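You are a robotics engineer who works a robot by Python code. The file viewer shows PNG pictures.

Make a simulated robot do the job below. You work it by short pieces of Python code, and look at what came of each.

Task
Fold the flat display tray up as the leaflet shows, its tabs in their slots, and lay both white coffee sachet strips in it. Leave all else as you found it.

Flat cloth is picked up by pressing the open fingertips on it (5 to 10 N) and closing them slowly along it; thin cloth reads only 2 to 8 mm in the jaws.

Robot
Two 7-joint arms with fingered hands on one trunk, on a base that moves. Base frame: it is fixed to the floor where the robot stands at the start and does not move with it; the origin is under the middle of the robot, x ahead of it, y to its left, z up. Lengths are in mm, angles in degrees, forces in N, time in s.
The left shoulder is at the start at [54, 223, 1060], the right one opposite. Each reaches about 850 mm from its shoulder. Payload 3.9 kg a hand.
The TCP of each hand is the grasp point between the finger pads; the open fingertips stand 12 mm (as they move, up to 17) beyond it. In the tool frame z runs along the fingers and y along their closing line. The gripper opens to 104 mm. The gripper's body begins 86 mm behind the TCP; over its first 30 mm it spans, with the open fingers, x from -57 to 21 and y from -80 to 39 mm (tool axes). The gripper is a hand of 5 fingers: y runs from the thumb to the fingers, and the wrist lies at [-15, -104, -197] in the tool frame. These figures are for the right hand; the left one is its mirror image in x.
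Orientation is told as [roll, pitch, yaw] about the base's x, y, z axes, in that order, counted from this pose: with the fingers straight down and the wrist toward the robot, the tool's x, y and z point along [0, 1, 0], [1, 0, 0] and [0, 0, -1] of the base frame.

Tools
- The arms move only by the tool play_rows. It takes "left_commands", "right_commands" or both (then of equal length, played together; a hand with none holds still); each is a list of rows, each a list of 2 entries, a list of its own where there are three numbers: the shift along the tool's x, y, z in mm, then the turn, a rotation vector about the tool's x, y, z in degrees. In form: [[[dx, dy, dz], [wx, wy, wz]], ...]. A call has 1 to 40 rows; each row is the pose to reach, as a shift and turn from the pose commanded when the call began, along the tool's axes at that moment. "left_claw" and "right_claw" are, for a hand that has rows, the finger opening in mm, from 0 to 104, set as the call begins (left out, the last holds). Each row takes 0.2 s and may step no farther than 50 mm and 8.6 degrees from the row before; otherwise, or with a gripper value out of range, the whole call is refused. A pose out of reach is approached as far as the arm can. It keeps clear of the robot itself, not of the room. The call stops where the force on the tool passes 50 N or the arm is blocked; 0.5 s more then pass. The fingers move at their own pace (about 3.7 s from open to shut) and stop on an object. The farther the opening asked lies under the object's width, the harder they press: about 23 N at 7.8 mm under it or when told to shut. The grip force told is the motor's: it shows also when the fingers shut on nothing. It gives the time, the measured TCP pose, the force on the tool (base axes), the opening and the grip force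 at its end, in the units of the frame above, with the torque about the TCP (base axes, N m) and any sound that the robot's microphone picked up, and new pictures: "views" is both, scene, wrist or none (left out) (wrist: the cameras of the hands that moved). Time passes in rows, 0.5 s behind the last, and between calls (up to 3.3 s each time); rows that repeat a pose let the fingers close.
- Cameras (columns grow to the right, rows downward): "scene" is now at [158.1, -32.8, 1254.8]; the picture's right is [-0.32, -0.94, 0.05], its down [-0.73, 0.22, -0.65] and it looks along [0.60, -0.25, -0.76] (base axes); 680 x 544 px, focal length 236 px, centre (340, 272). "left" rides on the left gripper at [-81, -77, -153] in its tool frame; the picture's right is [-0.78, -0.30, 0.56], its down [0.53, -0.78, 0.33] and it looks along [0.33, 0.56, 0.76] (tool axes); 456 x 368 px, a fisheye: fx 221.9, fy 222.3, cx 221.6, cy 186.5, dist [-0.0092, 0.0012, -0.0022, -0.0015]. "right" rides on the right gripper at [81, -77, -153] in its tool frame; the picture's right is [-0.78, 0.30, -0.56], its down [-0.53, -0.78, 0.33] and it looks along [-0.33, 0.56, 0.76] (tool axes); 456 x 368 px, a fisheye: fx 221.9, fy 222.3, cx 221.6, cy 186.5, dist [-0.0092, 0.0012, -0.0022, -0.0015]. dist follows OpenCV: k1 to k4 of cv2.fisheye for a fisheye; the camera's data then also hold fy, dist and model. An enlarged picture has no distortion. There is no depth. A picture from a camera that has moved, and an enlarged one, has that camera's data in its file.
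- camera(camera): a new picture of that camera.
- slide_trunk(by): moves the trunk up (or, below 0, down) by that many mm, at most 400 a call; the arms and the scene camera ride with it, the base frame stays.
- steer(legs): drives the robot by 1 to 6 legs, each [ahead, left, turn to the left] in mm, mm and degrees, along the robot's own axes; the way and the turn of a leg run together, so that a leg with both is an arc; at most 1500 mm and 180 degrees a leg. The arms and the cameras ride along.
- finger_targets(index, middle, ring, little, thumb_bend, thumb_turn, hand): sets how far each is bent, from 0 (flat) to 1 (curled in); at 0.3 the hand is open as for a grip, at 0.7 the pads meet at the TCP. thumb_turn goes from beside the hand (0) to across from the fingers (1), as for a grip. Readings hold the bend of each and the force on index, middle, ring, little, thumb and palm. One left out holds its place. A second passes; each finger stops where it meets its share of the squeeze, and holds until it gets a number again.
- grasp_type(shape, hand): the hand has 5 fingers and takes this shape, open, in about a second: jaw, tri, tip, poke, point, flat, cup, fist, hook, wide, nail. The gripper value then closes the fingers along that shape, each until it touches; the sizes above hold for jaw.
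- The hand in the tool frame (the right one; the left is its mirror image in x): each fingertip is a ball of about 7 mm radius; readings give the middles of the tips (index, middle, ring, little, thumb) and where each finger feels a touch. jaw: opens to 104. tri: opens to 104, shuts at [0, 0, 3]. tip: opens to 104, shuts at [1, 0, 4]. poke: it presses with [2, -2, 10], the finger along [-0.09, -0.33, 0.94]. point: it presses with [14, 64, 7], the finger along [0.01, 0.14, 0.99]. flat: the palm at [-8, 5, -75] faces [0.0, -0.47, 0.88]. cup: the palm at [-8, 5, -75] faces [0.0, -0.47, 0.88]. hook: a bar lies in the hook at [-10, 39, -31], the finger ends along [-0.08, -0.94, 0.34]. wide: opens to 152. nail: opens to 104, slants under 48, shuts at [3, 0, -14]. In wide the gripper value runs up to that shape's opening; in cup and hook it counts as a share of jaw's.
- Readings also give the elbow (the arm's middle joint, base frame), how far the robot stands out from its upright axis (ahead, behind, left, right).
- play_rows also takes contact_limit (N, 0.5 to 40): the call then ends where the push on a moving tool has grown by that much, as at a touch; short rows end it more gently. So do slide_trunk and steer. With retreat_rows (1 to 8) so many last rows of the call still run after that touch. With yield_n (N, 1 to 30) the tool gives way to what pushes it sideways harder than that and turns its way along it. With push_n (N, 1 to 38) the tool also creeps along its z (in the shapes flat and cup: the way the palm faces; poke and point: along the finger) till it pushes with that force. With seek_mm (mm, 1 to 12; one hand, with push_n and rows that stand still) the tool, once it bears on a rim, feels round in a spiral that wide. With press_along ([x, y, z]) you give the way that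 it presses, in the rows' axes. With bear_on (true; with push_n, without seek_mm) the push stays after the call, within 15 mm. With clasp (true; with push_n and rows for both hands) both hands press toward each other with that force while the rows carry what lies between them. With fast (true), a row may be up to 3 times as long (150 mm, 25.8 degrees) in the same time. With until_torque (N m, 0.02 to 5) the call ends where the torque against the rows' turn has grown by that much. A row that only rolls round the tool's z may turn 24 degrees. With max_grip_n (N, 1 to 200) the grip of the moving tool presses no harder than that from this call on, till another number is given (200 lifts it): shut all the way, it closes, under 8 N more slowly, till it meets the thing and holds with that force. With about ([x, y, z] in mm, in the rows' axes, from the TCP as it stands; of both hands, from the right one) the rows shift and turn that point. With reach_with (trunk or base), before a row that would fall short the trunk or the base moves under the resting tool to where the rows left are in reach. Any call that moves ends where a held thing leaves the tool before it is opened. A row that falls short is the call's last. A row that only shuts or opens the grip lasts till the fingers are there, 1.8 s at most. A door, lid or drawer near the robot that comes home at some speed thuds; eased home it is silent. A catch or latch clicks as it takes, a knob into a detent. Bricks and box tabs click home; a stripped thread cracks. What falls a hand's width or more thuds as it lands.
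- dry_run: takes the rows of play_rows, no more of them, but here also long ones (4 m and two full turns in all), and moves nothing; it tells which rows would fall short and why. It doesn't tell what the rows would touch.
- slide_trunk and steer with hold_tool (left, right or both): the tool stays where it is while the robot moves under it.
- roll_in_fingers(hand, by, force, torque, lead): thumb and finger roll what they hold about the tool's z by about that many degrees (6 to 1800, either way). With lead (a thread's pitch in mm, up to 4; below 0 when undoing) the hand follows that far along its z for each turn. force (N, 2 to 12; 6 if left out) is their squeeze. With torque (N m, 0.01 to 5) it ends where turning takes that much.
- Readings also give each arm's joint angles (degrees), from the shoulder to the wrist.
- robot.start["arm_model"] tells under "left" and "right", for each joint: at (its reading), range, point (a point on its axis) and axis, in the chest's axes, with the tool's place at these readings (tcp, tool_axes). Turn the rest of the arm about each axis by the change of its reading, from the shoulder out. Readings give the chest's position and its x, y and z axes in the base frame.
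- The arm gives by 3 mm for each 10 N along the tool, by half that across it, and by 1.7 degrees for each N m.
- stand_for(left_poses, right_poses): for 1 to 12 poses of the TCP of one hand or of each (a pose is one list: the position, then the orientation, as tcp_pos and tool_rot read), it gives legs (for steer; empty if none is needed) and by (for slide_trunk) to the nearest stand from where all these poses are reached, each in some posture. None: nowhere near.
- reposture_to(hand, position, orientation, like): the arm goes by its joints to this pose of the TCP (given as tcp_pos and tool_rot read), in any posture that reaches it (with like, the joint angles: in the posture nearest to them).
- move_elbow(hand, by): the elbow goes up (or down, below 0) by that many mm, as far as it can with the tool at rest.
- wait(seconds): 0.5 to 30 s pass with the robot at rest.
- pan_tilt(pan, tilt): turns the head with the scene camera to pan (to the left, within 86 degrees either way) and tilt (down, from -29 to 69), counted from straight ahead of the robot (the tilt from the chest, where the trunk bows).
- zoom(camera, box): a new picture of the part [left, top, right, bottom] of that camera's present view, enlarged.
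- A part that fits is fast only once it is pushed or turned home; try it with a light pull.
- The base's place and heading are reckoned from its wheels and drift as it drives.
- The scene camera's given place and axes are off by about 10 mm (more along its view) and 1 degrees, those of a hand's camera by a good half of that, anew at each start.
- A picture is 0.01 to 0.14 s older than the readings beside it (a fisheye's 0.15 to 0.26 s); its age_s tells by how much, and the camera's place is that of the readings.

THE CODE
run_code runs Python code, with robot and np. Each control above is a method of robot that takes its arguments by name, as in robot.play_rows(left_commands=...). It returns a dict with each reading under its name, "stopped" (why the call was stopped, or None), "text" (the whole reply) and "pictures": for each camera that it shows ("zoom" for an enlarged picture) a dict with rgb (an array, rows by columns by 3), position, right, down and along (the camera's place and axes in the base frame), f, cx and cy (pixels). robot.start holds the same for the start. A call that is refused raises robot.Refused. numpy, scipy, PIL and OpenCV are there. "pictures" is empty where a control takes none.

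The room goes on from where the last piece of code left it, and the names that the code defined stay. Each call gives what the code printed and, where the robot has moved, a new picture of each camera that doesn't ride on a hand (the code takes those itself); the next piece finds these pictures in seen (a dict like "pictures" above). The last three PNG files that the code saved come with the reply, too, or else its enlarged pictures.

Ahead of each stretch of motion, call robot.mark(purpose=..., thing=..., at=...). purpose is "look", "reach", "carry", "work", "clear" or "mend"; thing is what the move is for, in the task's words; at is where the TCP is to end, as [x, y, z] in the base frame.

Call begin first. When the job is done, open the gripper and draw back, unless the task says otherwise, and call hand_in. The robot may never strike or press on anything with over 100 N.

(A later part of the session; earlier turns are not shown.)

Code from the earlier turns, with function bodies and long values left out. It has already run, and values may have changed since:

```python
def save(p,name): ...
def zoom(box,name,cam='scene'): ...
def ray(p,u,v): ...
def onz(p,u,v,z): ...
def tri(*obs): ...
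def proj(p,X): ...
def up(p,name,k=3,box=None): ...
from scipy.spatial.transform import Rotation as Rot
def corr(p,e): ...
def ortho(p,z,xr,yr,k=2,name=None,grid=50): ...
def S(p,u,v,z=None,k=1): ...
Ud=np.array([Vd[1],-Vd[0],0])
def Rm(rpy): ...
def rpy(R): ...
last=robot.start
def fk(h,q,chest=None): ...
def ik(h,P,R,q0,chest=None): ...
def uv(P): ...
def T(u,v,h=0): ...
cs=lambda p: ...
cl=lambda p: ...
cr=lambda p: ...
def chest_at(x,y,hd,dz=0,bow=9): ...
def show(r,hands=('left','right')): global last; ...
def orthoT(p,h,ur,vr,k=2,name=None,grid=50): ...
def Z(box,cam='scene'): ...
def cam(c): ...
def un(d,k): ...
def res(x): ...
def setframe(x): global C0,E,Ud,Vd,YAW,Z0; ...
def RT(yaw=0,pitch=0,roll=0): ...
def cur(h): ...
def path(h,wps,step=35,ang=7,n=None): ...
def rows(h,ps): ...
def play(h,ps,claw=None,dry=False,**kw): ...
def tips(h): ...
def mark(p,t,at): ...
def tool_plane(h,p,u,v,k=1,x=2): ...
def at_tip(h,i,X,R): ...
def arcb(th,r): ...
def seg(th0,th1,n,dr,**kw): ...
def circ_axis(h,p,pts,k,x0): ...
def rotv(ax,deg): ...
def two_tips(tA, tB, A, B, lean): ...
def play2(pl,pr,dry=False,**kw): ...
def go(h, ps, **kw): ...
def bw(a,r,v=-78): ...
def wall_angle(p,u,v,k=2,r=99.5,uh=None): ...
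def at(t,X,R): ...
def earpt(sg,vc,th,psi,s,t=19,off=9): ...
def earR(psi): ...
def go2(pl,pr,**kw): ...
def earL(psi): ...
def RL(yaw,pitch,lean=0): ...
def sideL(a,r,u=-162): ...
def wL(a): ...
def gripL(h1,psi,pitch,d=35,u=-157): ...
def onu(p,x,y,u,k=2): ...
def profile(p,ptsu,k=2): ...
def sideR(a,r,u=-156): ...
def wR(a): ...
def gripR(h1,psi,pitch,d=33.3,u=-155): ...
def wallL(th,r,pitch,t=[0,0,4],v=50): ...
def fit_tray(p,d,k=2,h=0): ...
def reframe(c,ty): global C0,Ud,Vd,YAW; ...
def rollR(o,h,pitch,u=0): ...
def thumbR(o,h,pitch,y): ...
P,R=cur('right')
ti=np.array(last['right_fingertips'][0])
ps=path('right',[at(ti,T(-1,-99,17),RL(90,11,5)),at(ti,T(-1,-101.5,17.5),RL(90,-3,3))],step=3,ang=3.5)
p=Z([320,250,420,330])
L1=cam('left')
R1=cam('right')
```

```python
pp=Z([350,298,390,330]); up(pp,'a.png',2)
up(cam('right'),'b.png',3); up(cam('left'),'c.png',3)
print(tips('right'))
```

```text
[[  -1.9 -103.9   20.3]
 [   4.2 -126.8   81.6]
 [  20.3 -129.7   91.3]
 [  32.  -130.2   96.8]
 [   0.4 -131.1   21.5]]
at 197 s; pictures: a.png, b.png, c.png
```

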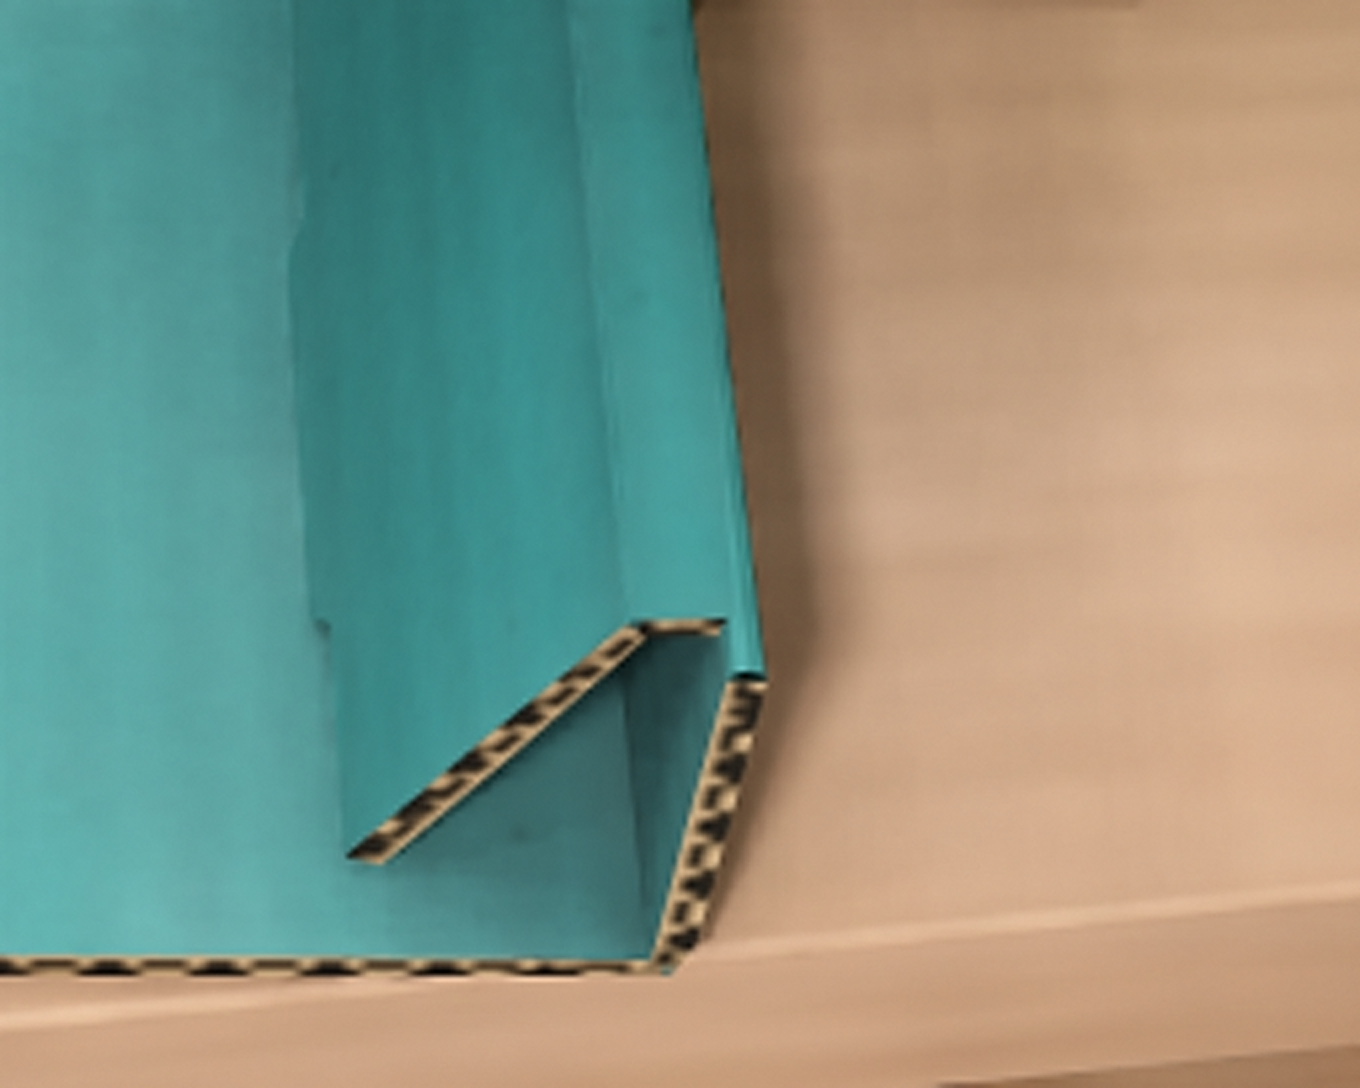

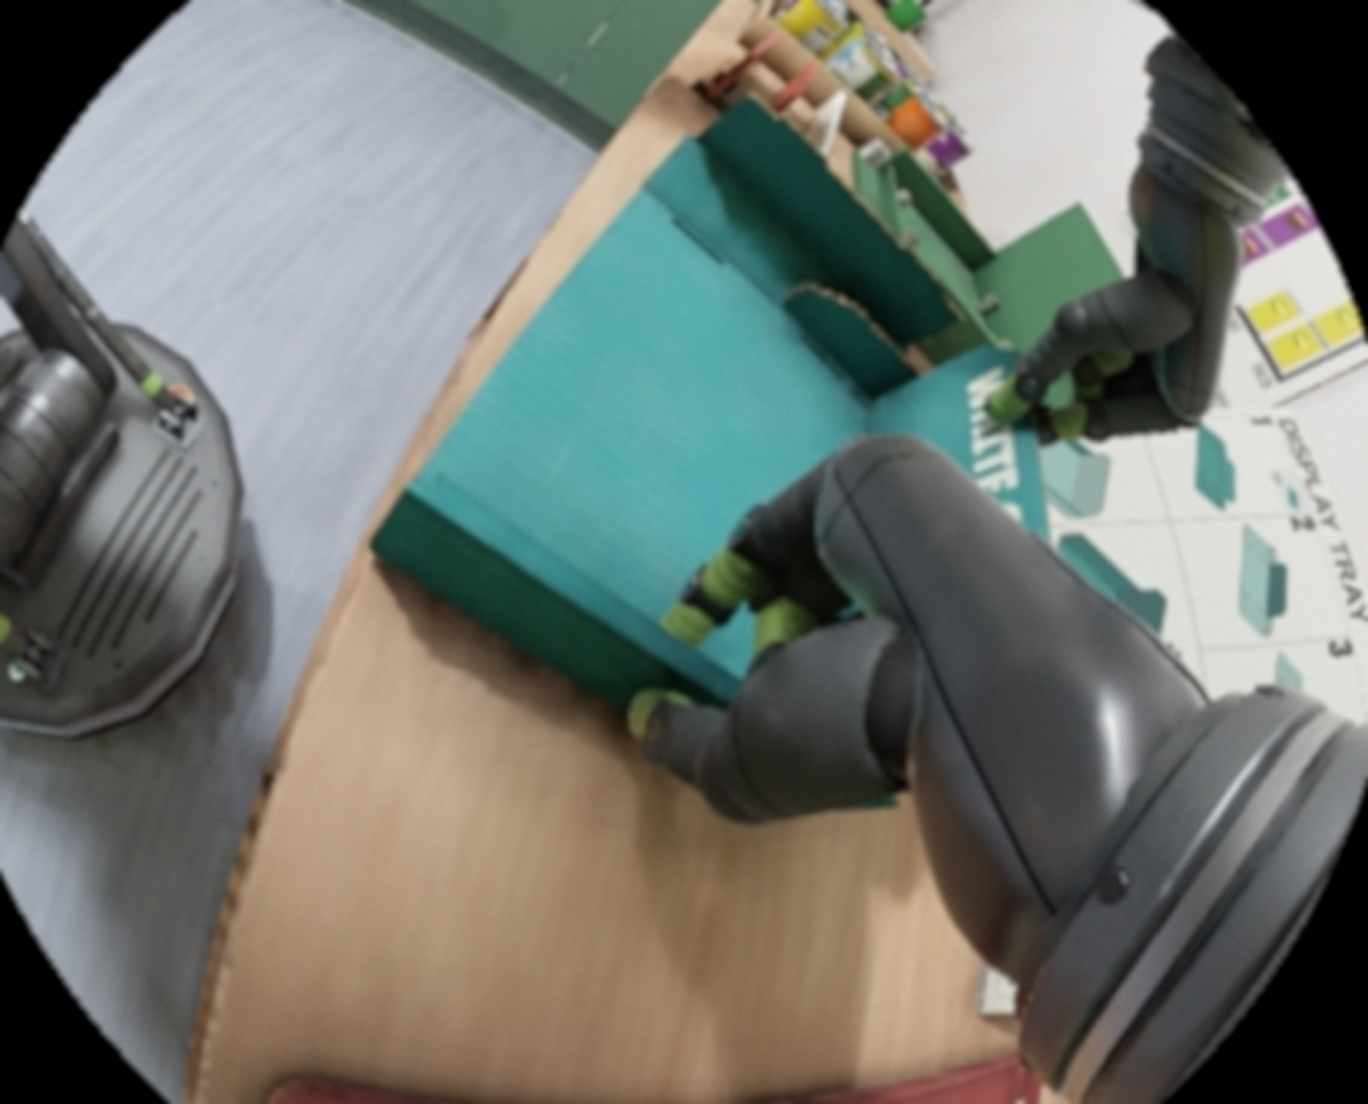

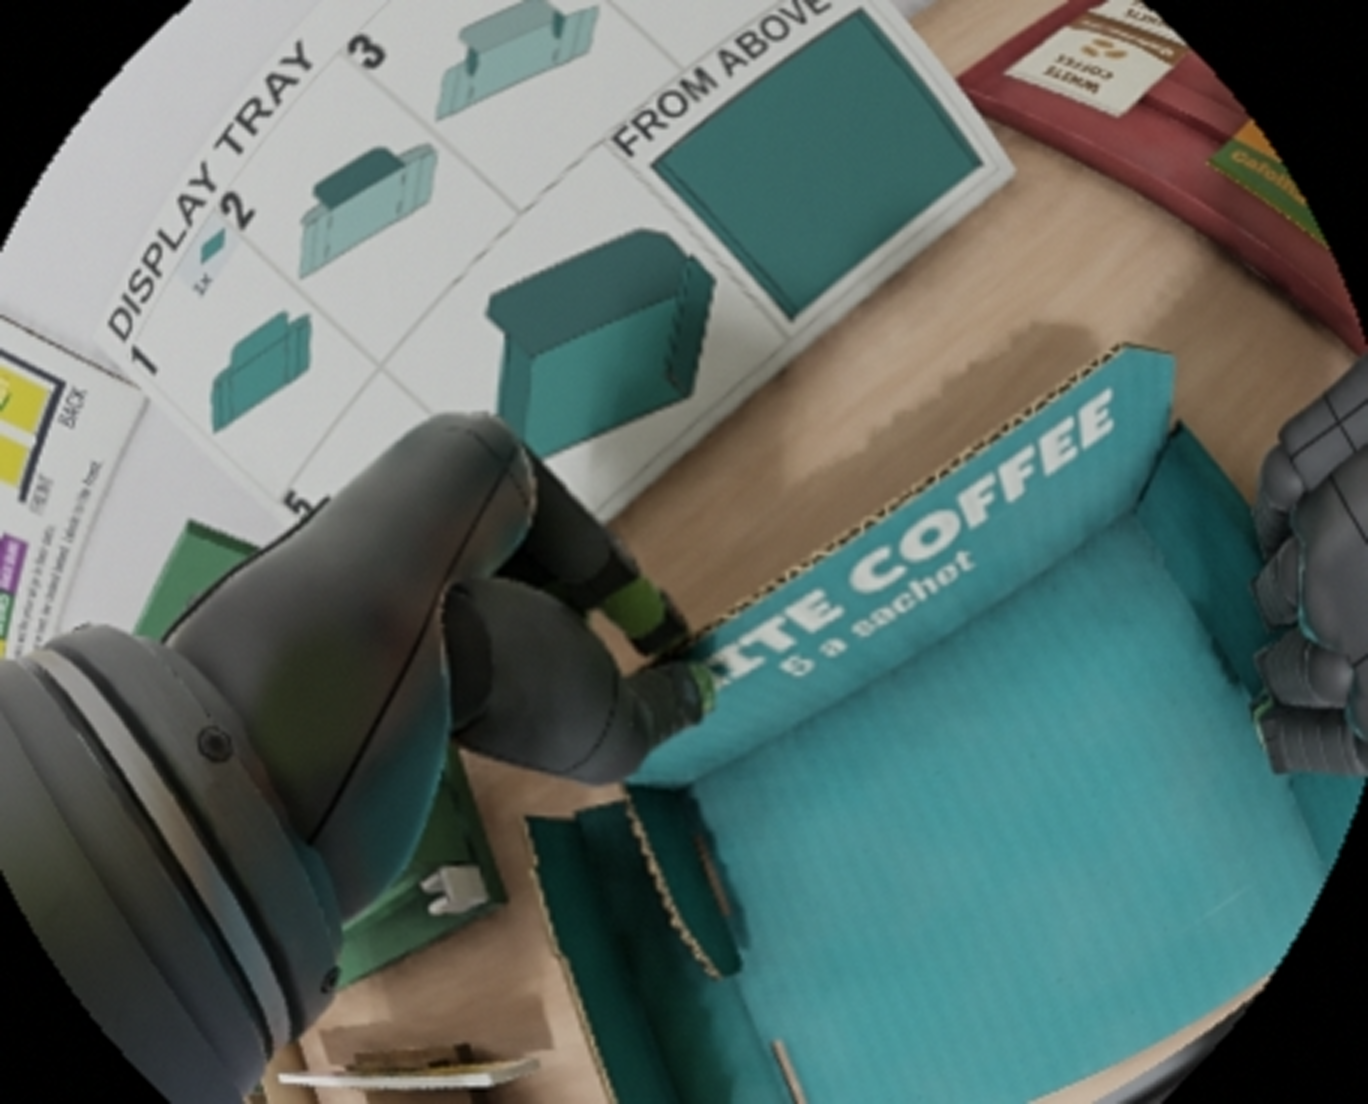

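```python
P,R=cur('right')
mark('work','right side wall tabs',P+[0,0,1])
rw=[[[0,0,-2.5],[0,0,0]],[[0,0,-5],[0,0,0]]]+[[[0,0,-5],[0,0,0]]]*3
r=robot.play_rows(right_commands=rw,right_claw=0,max_grip_n=200);show(r);print(tips('right'))
pp=Z([350,298,390,330]); up(pp,'a.png',2); up(Z([320,250,420,330]),'b.png',2)
```

```text
t 198.4 stopped None
left uvh [97.3 51.3 89.2] rot [-0.3, 1.6, 1.1] F [2.5, 3.4, 12.1] gap 0.0 ff [24.4, 0.0, 0.1, 0.1, 22.6, 0.0]
right uvh [  -1.1 -122.9   24.2] rot [-3.2, -1.6, 91.3] F [-4.3, -1.7, 6.5] gap 18.1 ff [18.6, 0.0, 0.0, 0.0, 23.3, 0.0]
  > left_mean force: [2.43, 3.27, 12.05]
  > left_still pressing with: 16
  > left_touch: [[-2.3, -0.2, 3.4], -, -, -, [-0.1, -2.6, 2.7]]
  > right_mean force: [-4.66, -2.63, 6.65]
  > right_touch: [[0.6, 15.6, 5.1], -, -, -, [-1.5, -3.2, 0.2]]
  > right joints allow a turn about the tool's z of: [180.0, -150.0]
[[  -0.4 -104.7   21.8]
 [   4.  -127.    82. ]
 [  20.2 -129.8   91.6]
 [  31.9 -130.4   97.1]
 [   0.1 -130.9   23.9]]
at 198 s; pictures: scene, a.png, b.png
```

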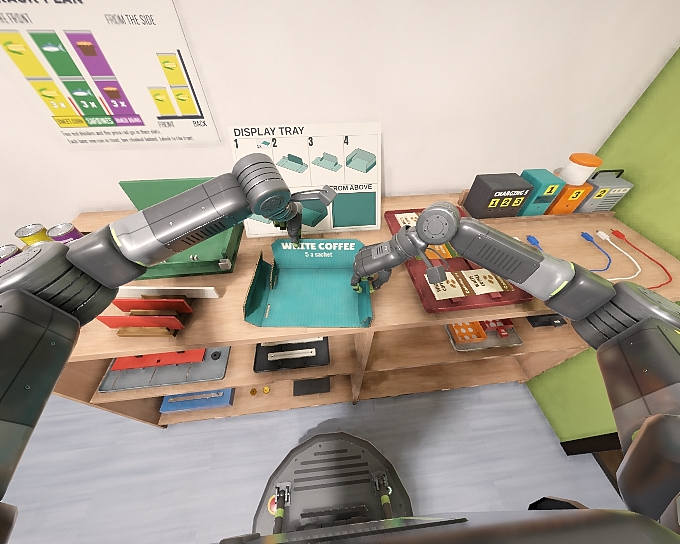

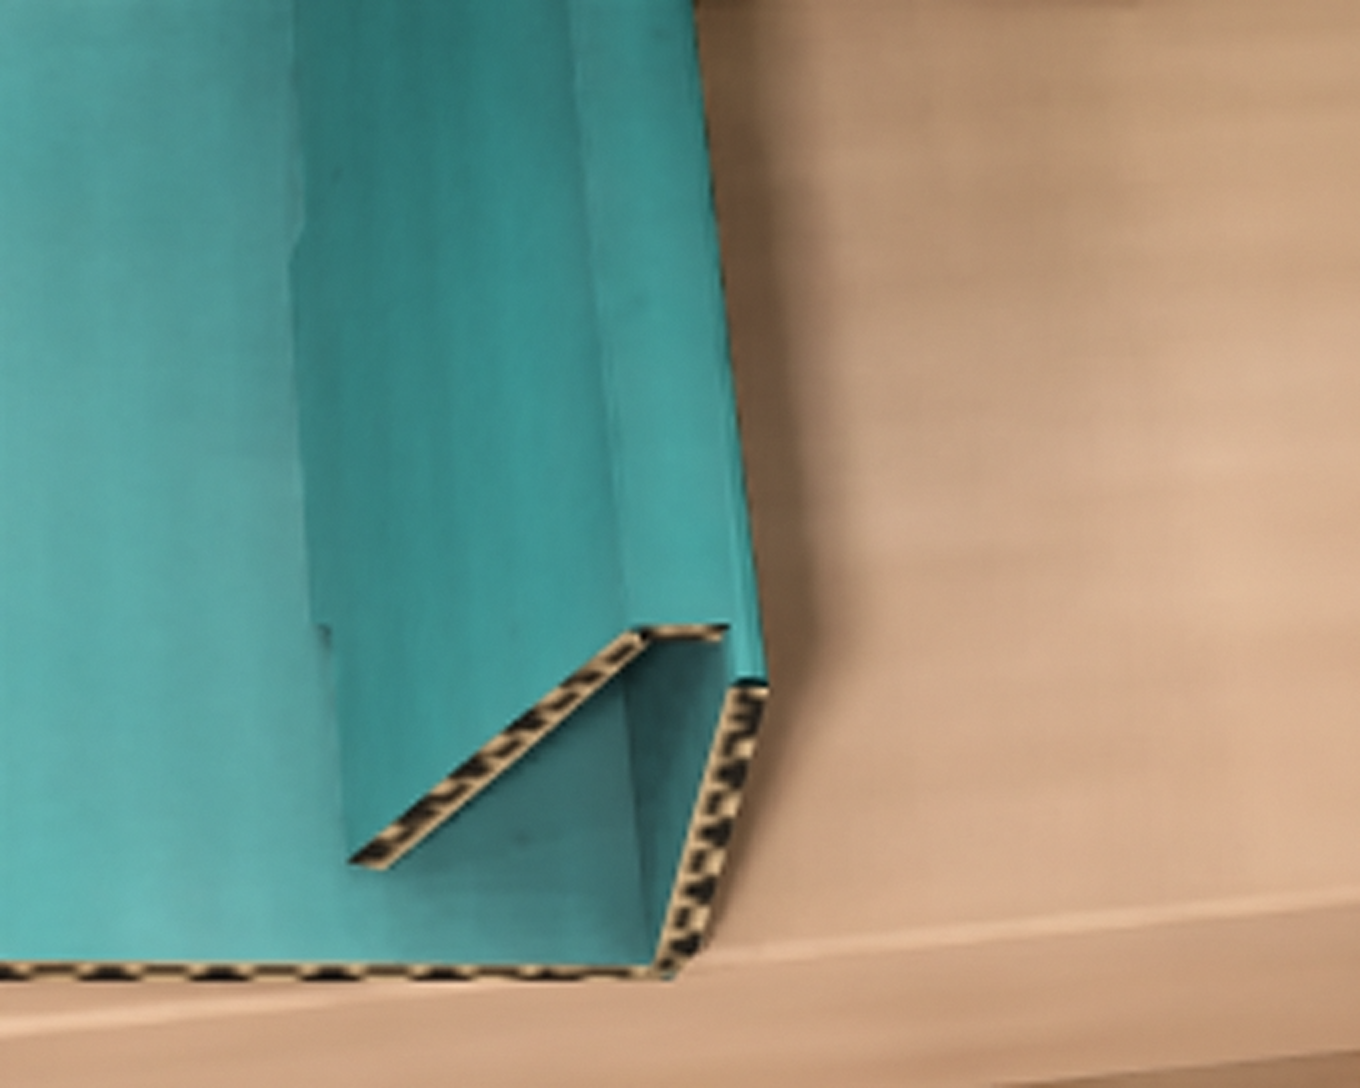

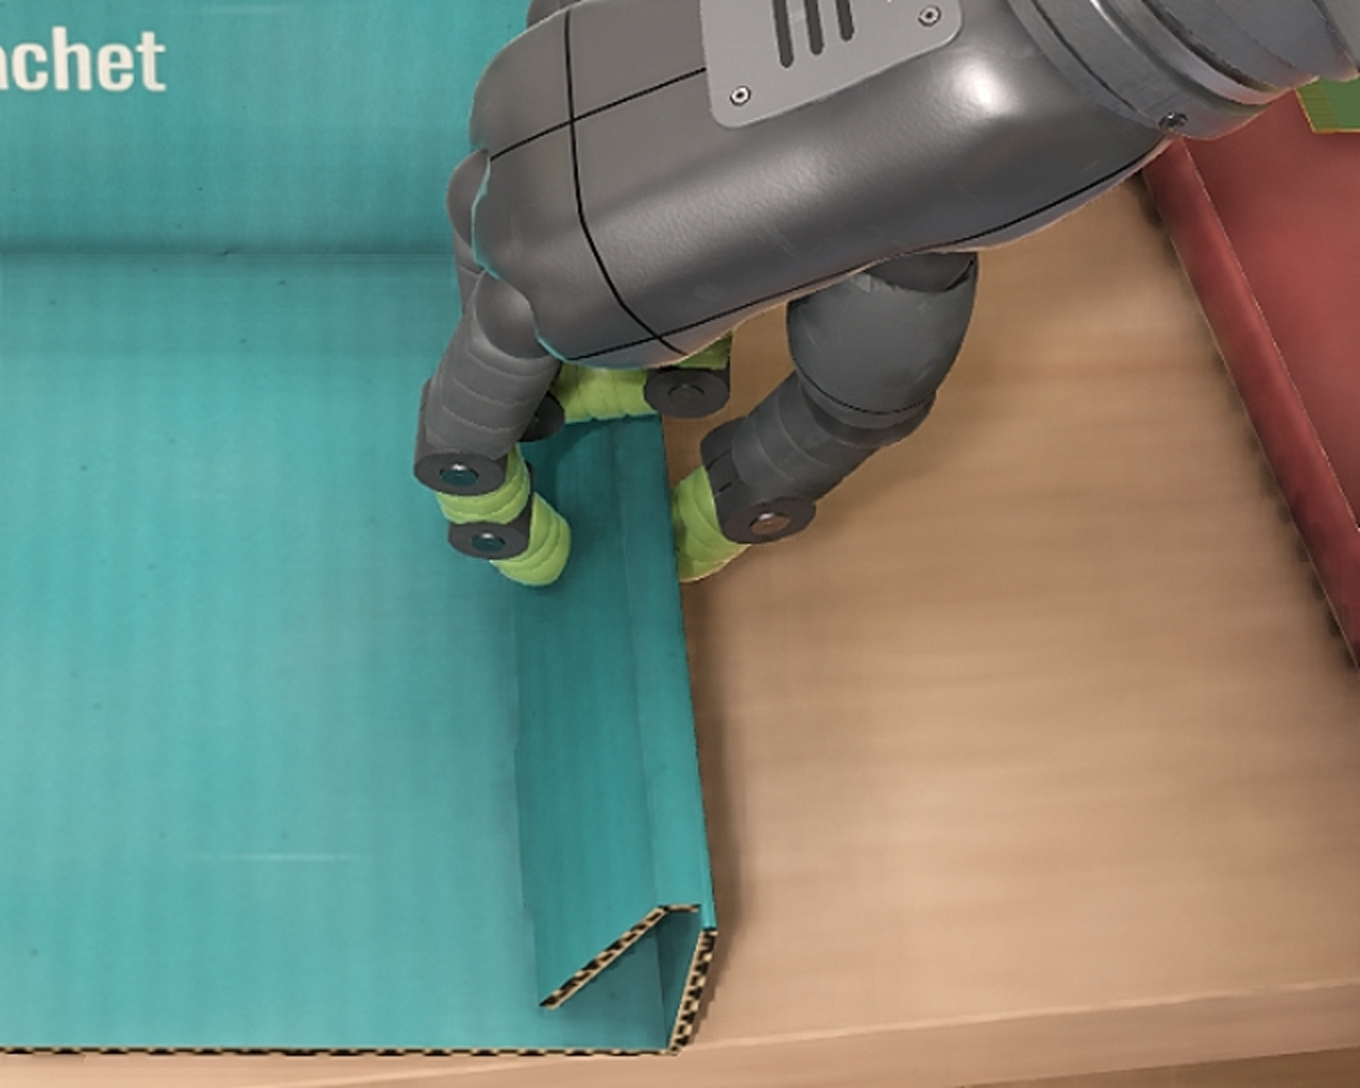

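```python
P,R=cur('right')
ax=R.T@Ud   # hinge direction in tool axes
Rn=RL(90,-24,3); w=np.degrees(Rot.from_matrix(RL(90,-2,3).T@Rn).as_rotvec()); print(w)
mark('work','right side wall tabs',P+[0,0,1])
rw=[[[0,0,-2.0*k/6],list(w*k/6)] for k in range(1,7)]
rw+= [rw[-1]]*3
r=robot.play_rows(right_commands=rw,about=[0,5,3]);show(r);print(tips('right'),r['right_torque'])
pp=Z([350,298,390,330]); up(pp,'a.png',2); up(Z([320,250,420,330]),'b.png',2)
```

```text
[-22.  -0.  -0.]
t 200.7 stopped None
left uvh [97.7 51.1 89.1] rot [-0.2, 1.6, 1.1] F [0.7, 4.5, 13.0] gap 0.0 ff [24.2, 0.0, 0.0, 0.0, 23.3, 0.1]
right uvh [   0.7 -125.9   22.5] rot [-3.4, -23.4, 92.5] F [0.6, -2.5, 3.7] gap 18.2 ff [19.4, 0.0, 0.0, 0.1, 26.7, 0.0]
  > left_mean force: [1.86, 4.03, 12.79]
  > left_still pressing with: 16
  > left_touch: [[-1.9, -1.1, 3.5], -, -, -, [0.6, -3.9, 2.1]]
  > right_mean force: [-0.35, -3.82, 3.74]
  > right_touch: [[2.1, 16.4, 4.1], -, -, -, [-0.6, -1.7, 1.6]]
  > right joints allow a turn about the tool's z of: [30.0, -140.0]
[[  -1.3 -107.1   26.5]
 [   6.1 -151.1   74.7]
 [  22.4 -157.    82.6]
 [  34.1 -159.3   87.5]
 [   1.1 -129.6   19.5]] [-0.15, -0.03, -0.08]
at 201 s; pictures: scene, a.png, b.png
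```

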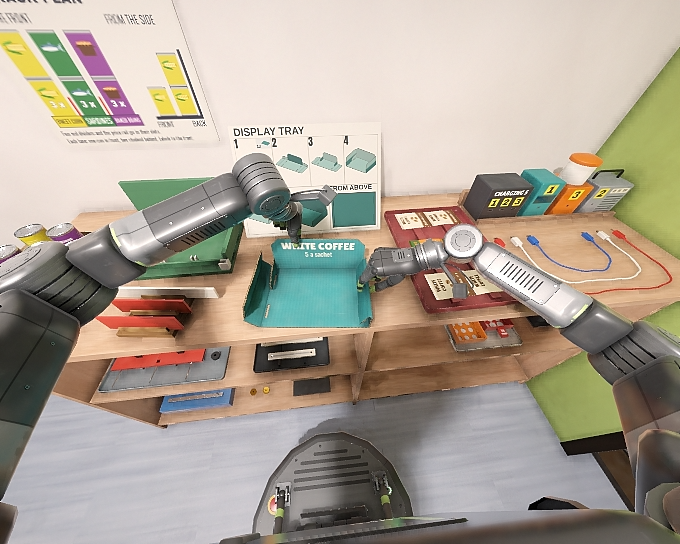

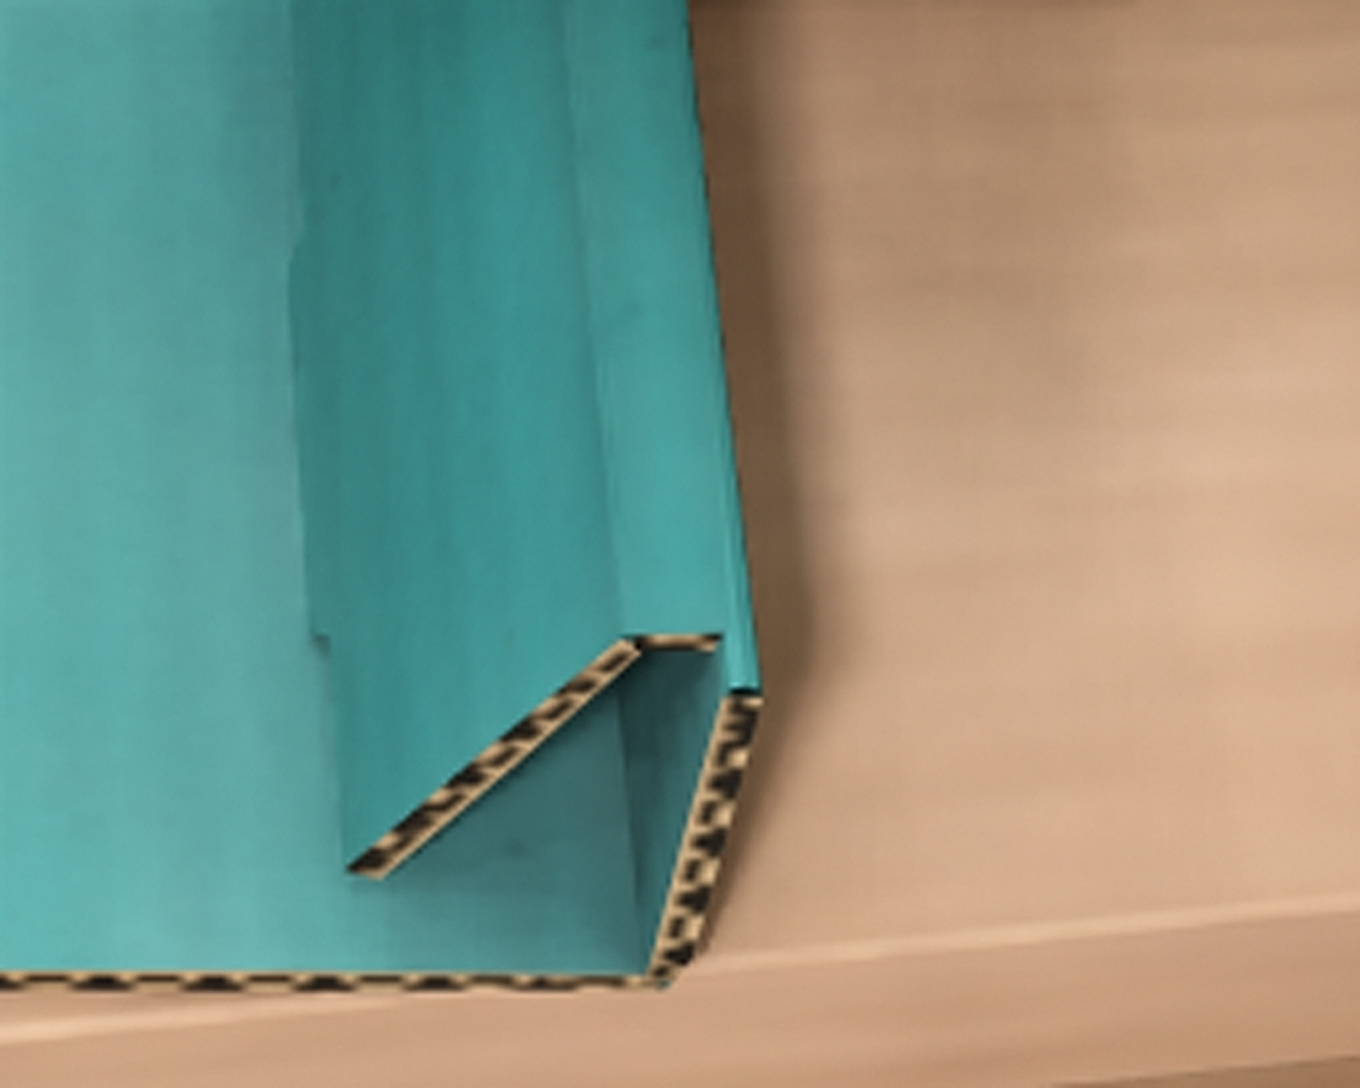

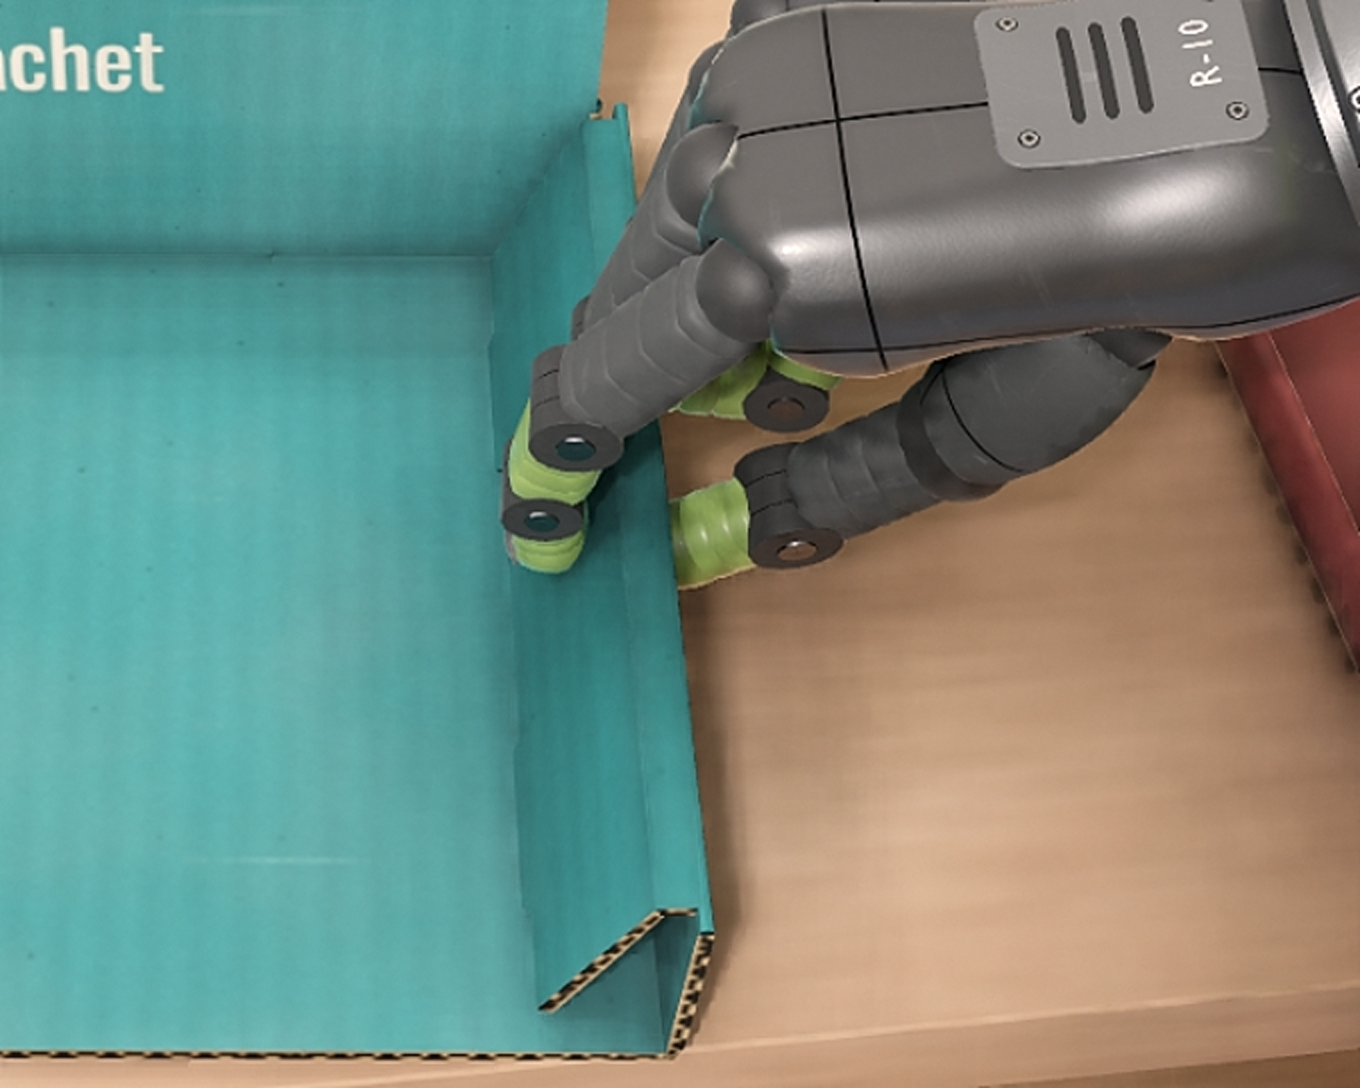

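```python
profile(cs(pp),[(650,972,-89.7),(725,695,-91.3),(762,695,-91.3),(720,635,-86.5),(630,635,-86.5),(640,655,-86.5),(380,878,-83.7),(348,870,-83.7),(313,636,-64)])
up(Z([352,252,372,272]),'a.png',1.5); up(Z([350,298,370,322]),'b.png',1.5)
up(Z([360,110,456,290],'left'),'c.png',2)
```

```text
[[ -89.7 -122.1   -1.7]
 [ -91.3 -122.6   39. ]
 [ -91.3 -125.    39. ]
 [ -86.5 -122.7   38.6]
 [ -86.5 -116.7   38.5]
 [ -86.5 -117.7   36. ]
 [ -83.7 -103.2    0.7]
 [ -83.7 -100.8    1.8]
 [ -64.   -99.6    0.5]]
len [40.7  2.5  2.3  6.   2.7 38.1  2.6  1.8] dir [  90.8  179.7  -10.5   -0.3 -110.1  -67.6   25.6  -46.8]
at 201 s; pictures: a.png, b.png, c.png
```

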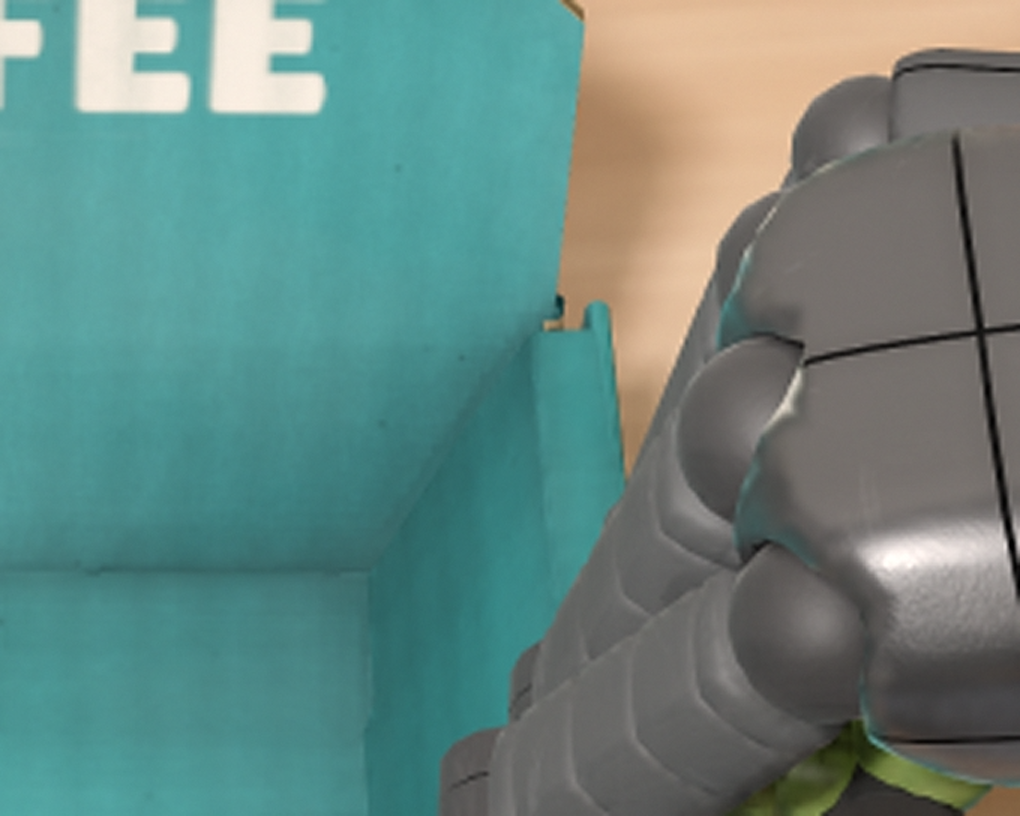

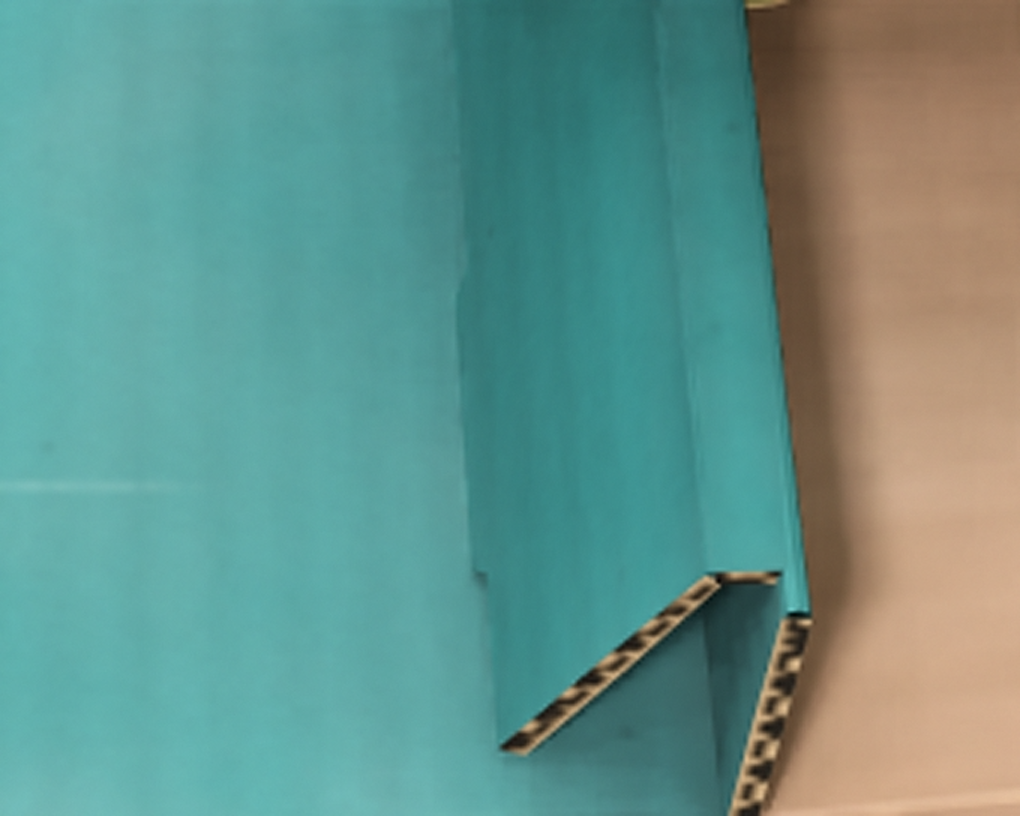

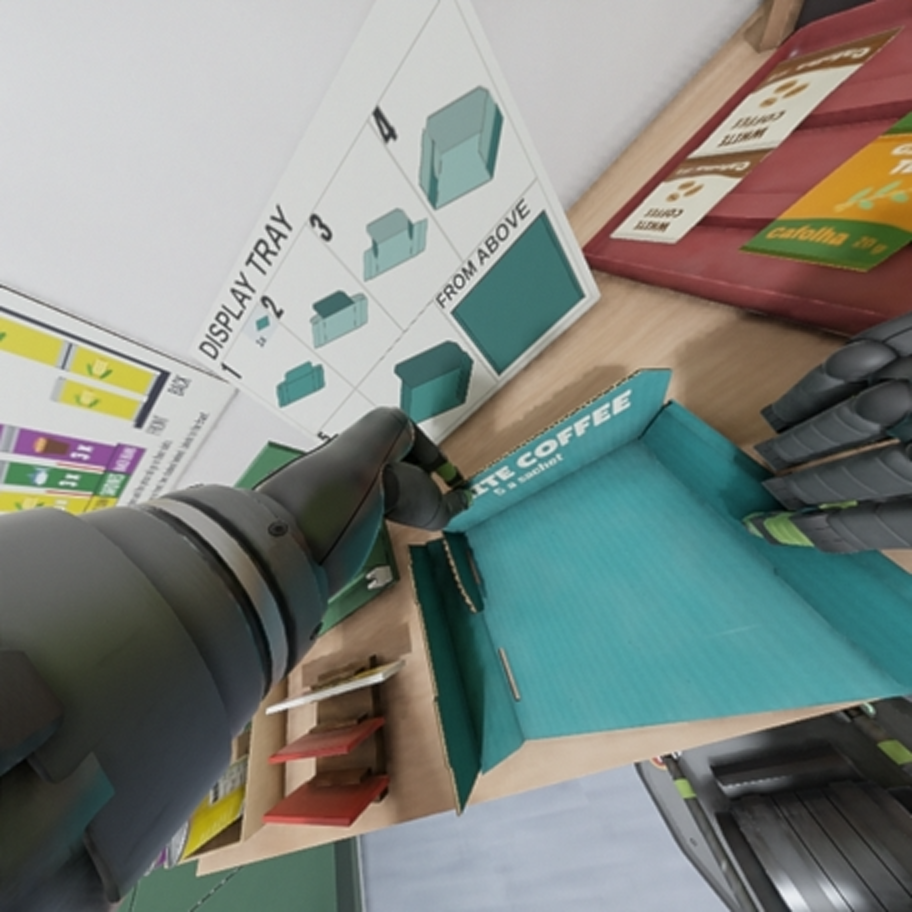

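```python
Rn=RL(90,10,3)
E=at([0,-18,3.4],T(0,-131.9,15.5),Rn)
print(uv(E[0]),uv(E[0]+Rn@np.array([0.5,16.8,4.2])))
mark('work','right side wall tabs',E[0])
ps=path('right',[E],n=8)
r=go('right',ps,claw=21);print(tips('right'),r['right_torque'])
pp=Z([350,298,390,330]); up(pp,'a.png',2); up(Z([320,250,420,330]),'b.png',2)
```

```text
[  -0.  -113.6   15.7] [ -0.1 -97.8   8.7]
t 202.9 stopped None
left uvh [97.8 51.2 89.2] rot [-0.3, 1.7, 1.1] F [1.7, 4.1, 12.4] gap 0.0 ff [24.0, 0.0, 0.0, 0.0, 23.5, 0.0]
right uvh [   0.  -113.6   16.5] rot [-3.3, 9.5, 90.7] F [0.1, -4.7, 6.5] gap 23.5 ff [5.9, 0.0, 0.1, 0.0, 8.0, 0.1]
  > left_still pressing with: 16
  > left_touch: [[-2.2, -1.1, 4.5], -, -, -, [0.3, -4.0, 1.9]]
  > right_touch: [[0.1, 13.3, 4.8], -, -, -, [-0.2, -11.9, 1.9]]
  > right joints allow a turn about the tool's z of: [170.0, -120.0]
[[  -0.2  -97.9   10.1]
 [   6.  -108.5   72.7]
 [  21.7 -109.    82.6]
 [  32.4 -109.3   88. ]
 [  -0.3 -130.8   16. ]] [0.1, 0.0, -0.04]
at 203 s; pictures: scene, a.png, b.png
```

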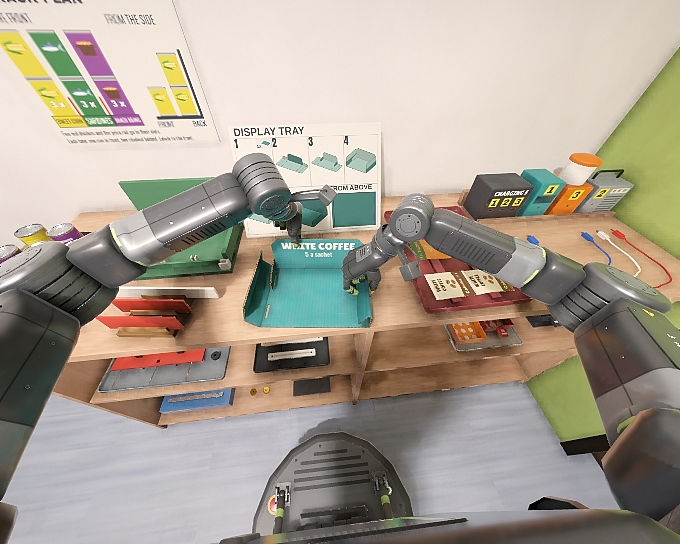

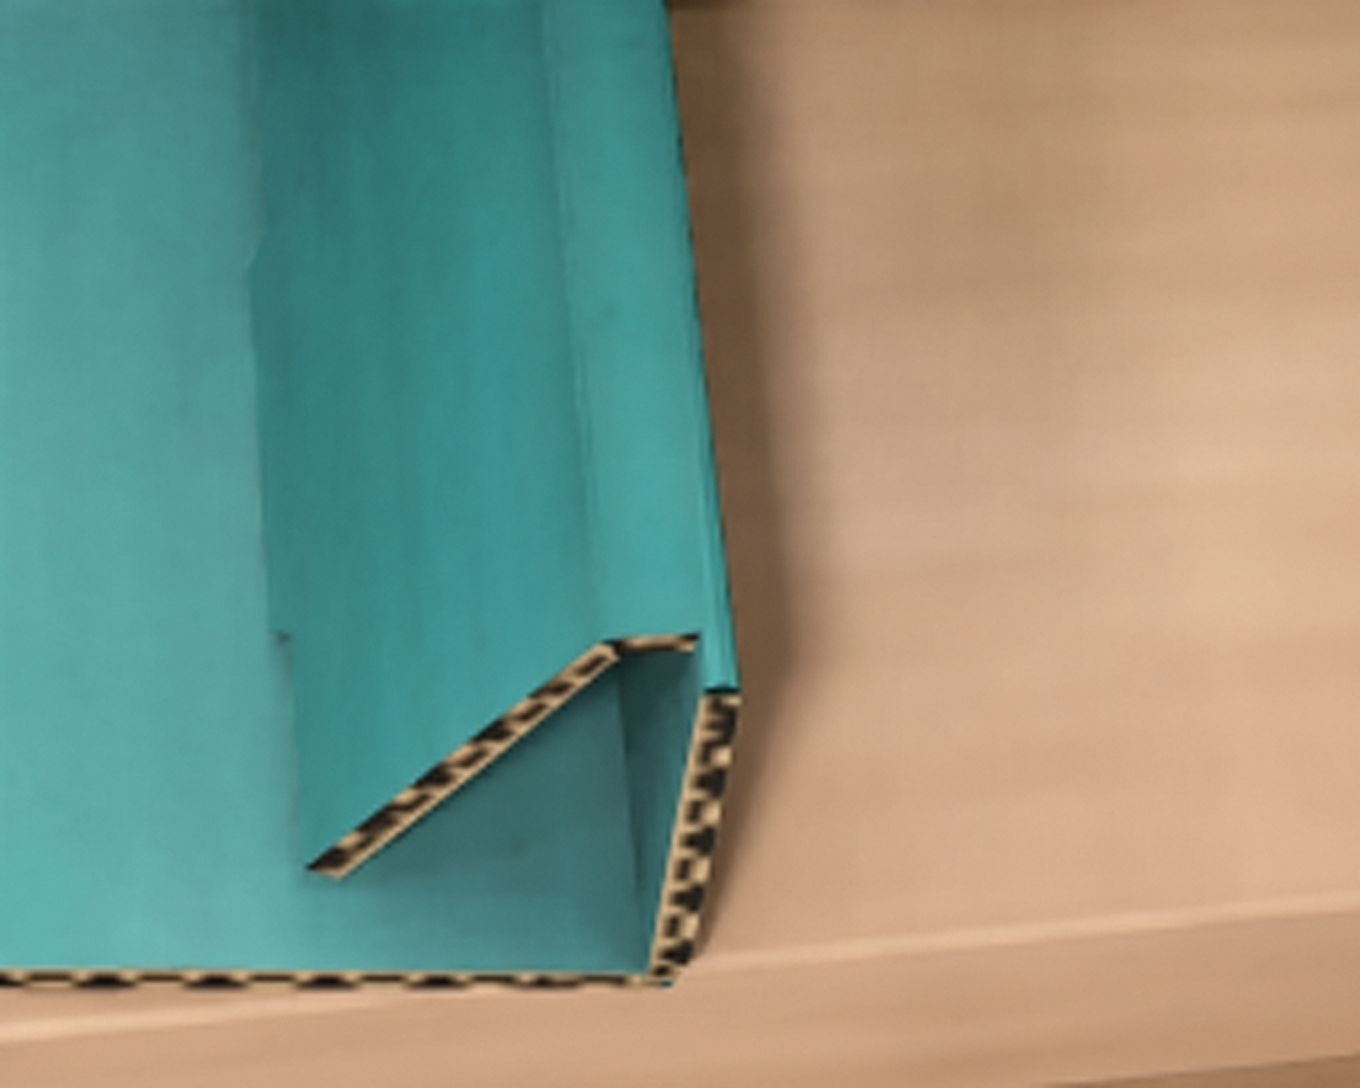

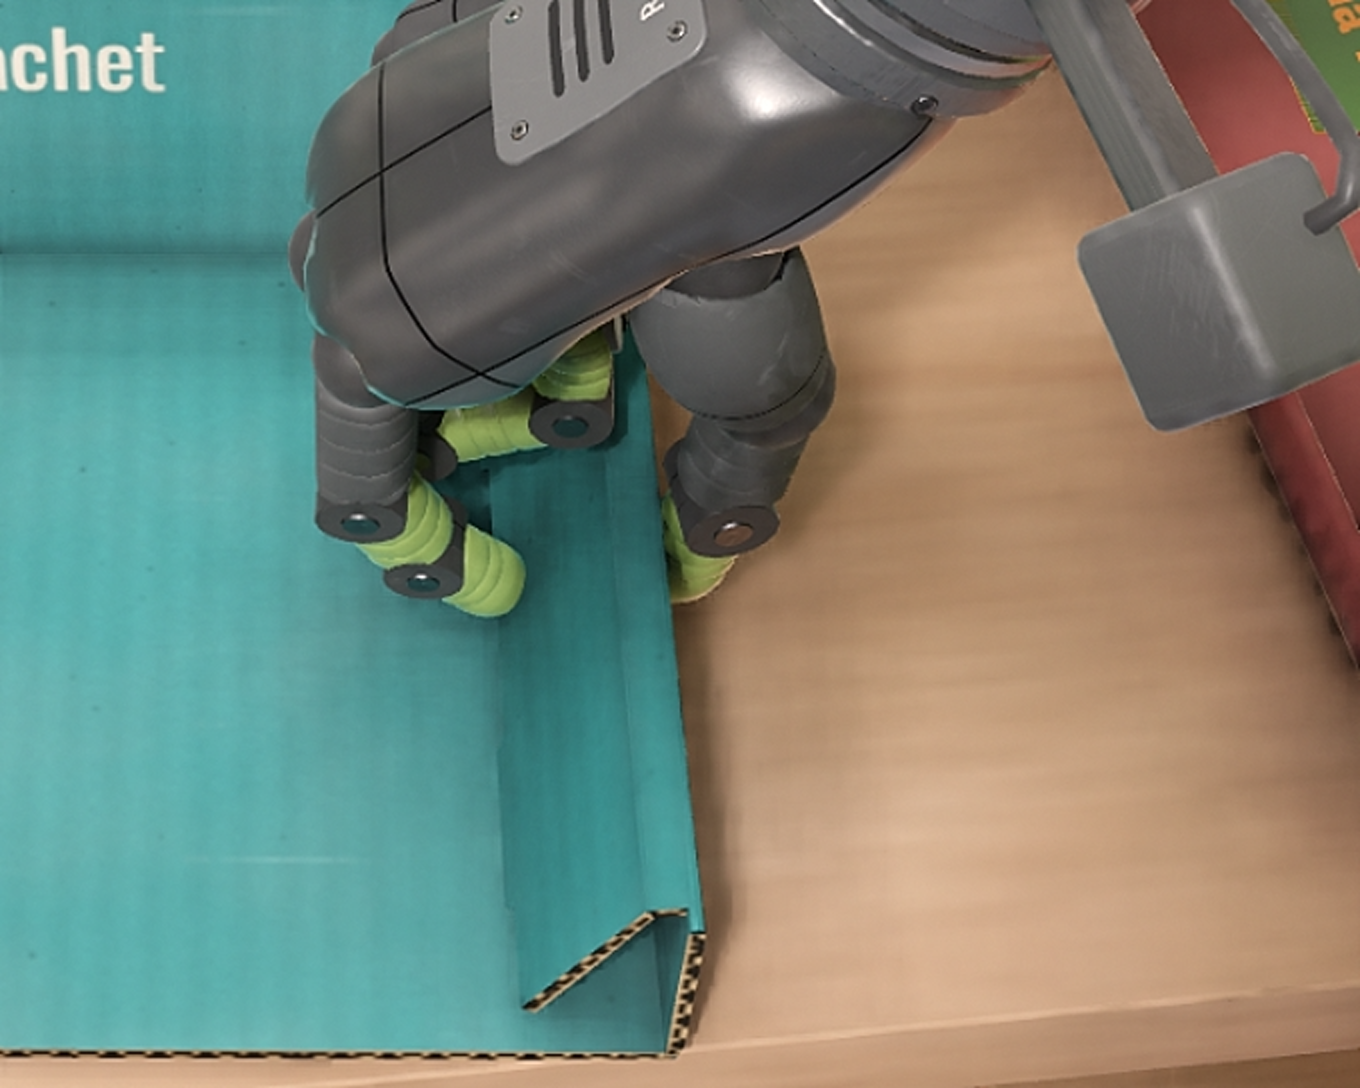

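```python
E=(T(0,-121.5,17.5),RL(90,0,3))
mark('work','right side wall tabs',E[0])
ps=path('right',[E],n=6)+[E]*3
r=go('right',ps,claw=0);print(tips('right'),r['right_torque'])
pp=Z([350,298,390,330]); up(pp,'a.png',2); up(Z([320,250,420,330]),'b.png',2)
```

```text
t 204.8 stopped None
left uvh [97.8 51.2 89.2] rot [-0.3, 1.7, 1.1] F [2.3, 2.6, 11.0] gap 0.0 ff [24.6, 0.0, 0.0, 0.0, 22.8, 0.1]
right uvh [   1.  -119.9   17.5] rot [-2.8, 0.5, 90.9] F [-0.3, -3.6, 4.6] gap 20.3 ff [18.1, 0.0, 0.0, 0.0, 22.3, 0.1]
  > left_mean force: [2.34, 3.49, 11.95]
  > left_still pressing with: 16
  > left_touch: [[-1.8, -1.0, 3.5], -, -, -, [0.2, -4.3, 2.2]]
  > right_mean force: [-0.8, -3.36, 4.72]
  > right_touch: [[1.9, 14.7, 4.2], -, -, -, [-0.6, -4.9, 0.7]]
  > right joints allow a turn about the tool's z of: [180.0, -150.0]
[[  -0.7 -101.6   14.3]
 [   6.7 -121.1   76.5]
 [  22.7 -123.6   83.6]
 [  34.5 -125.9   88.3]
 [   0.3 -129.8   16. ]] [0.06, 0.03, -0.05]
at 206 s; pictures: scene, a.png, b.png
```

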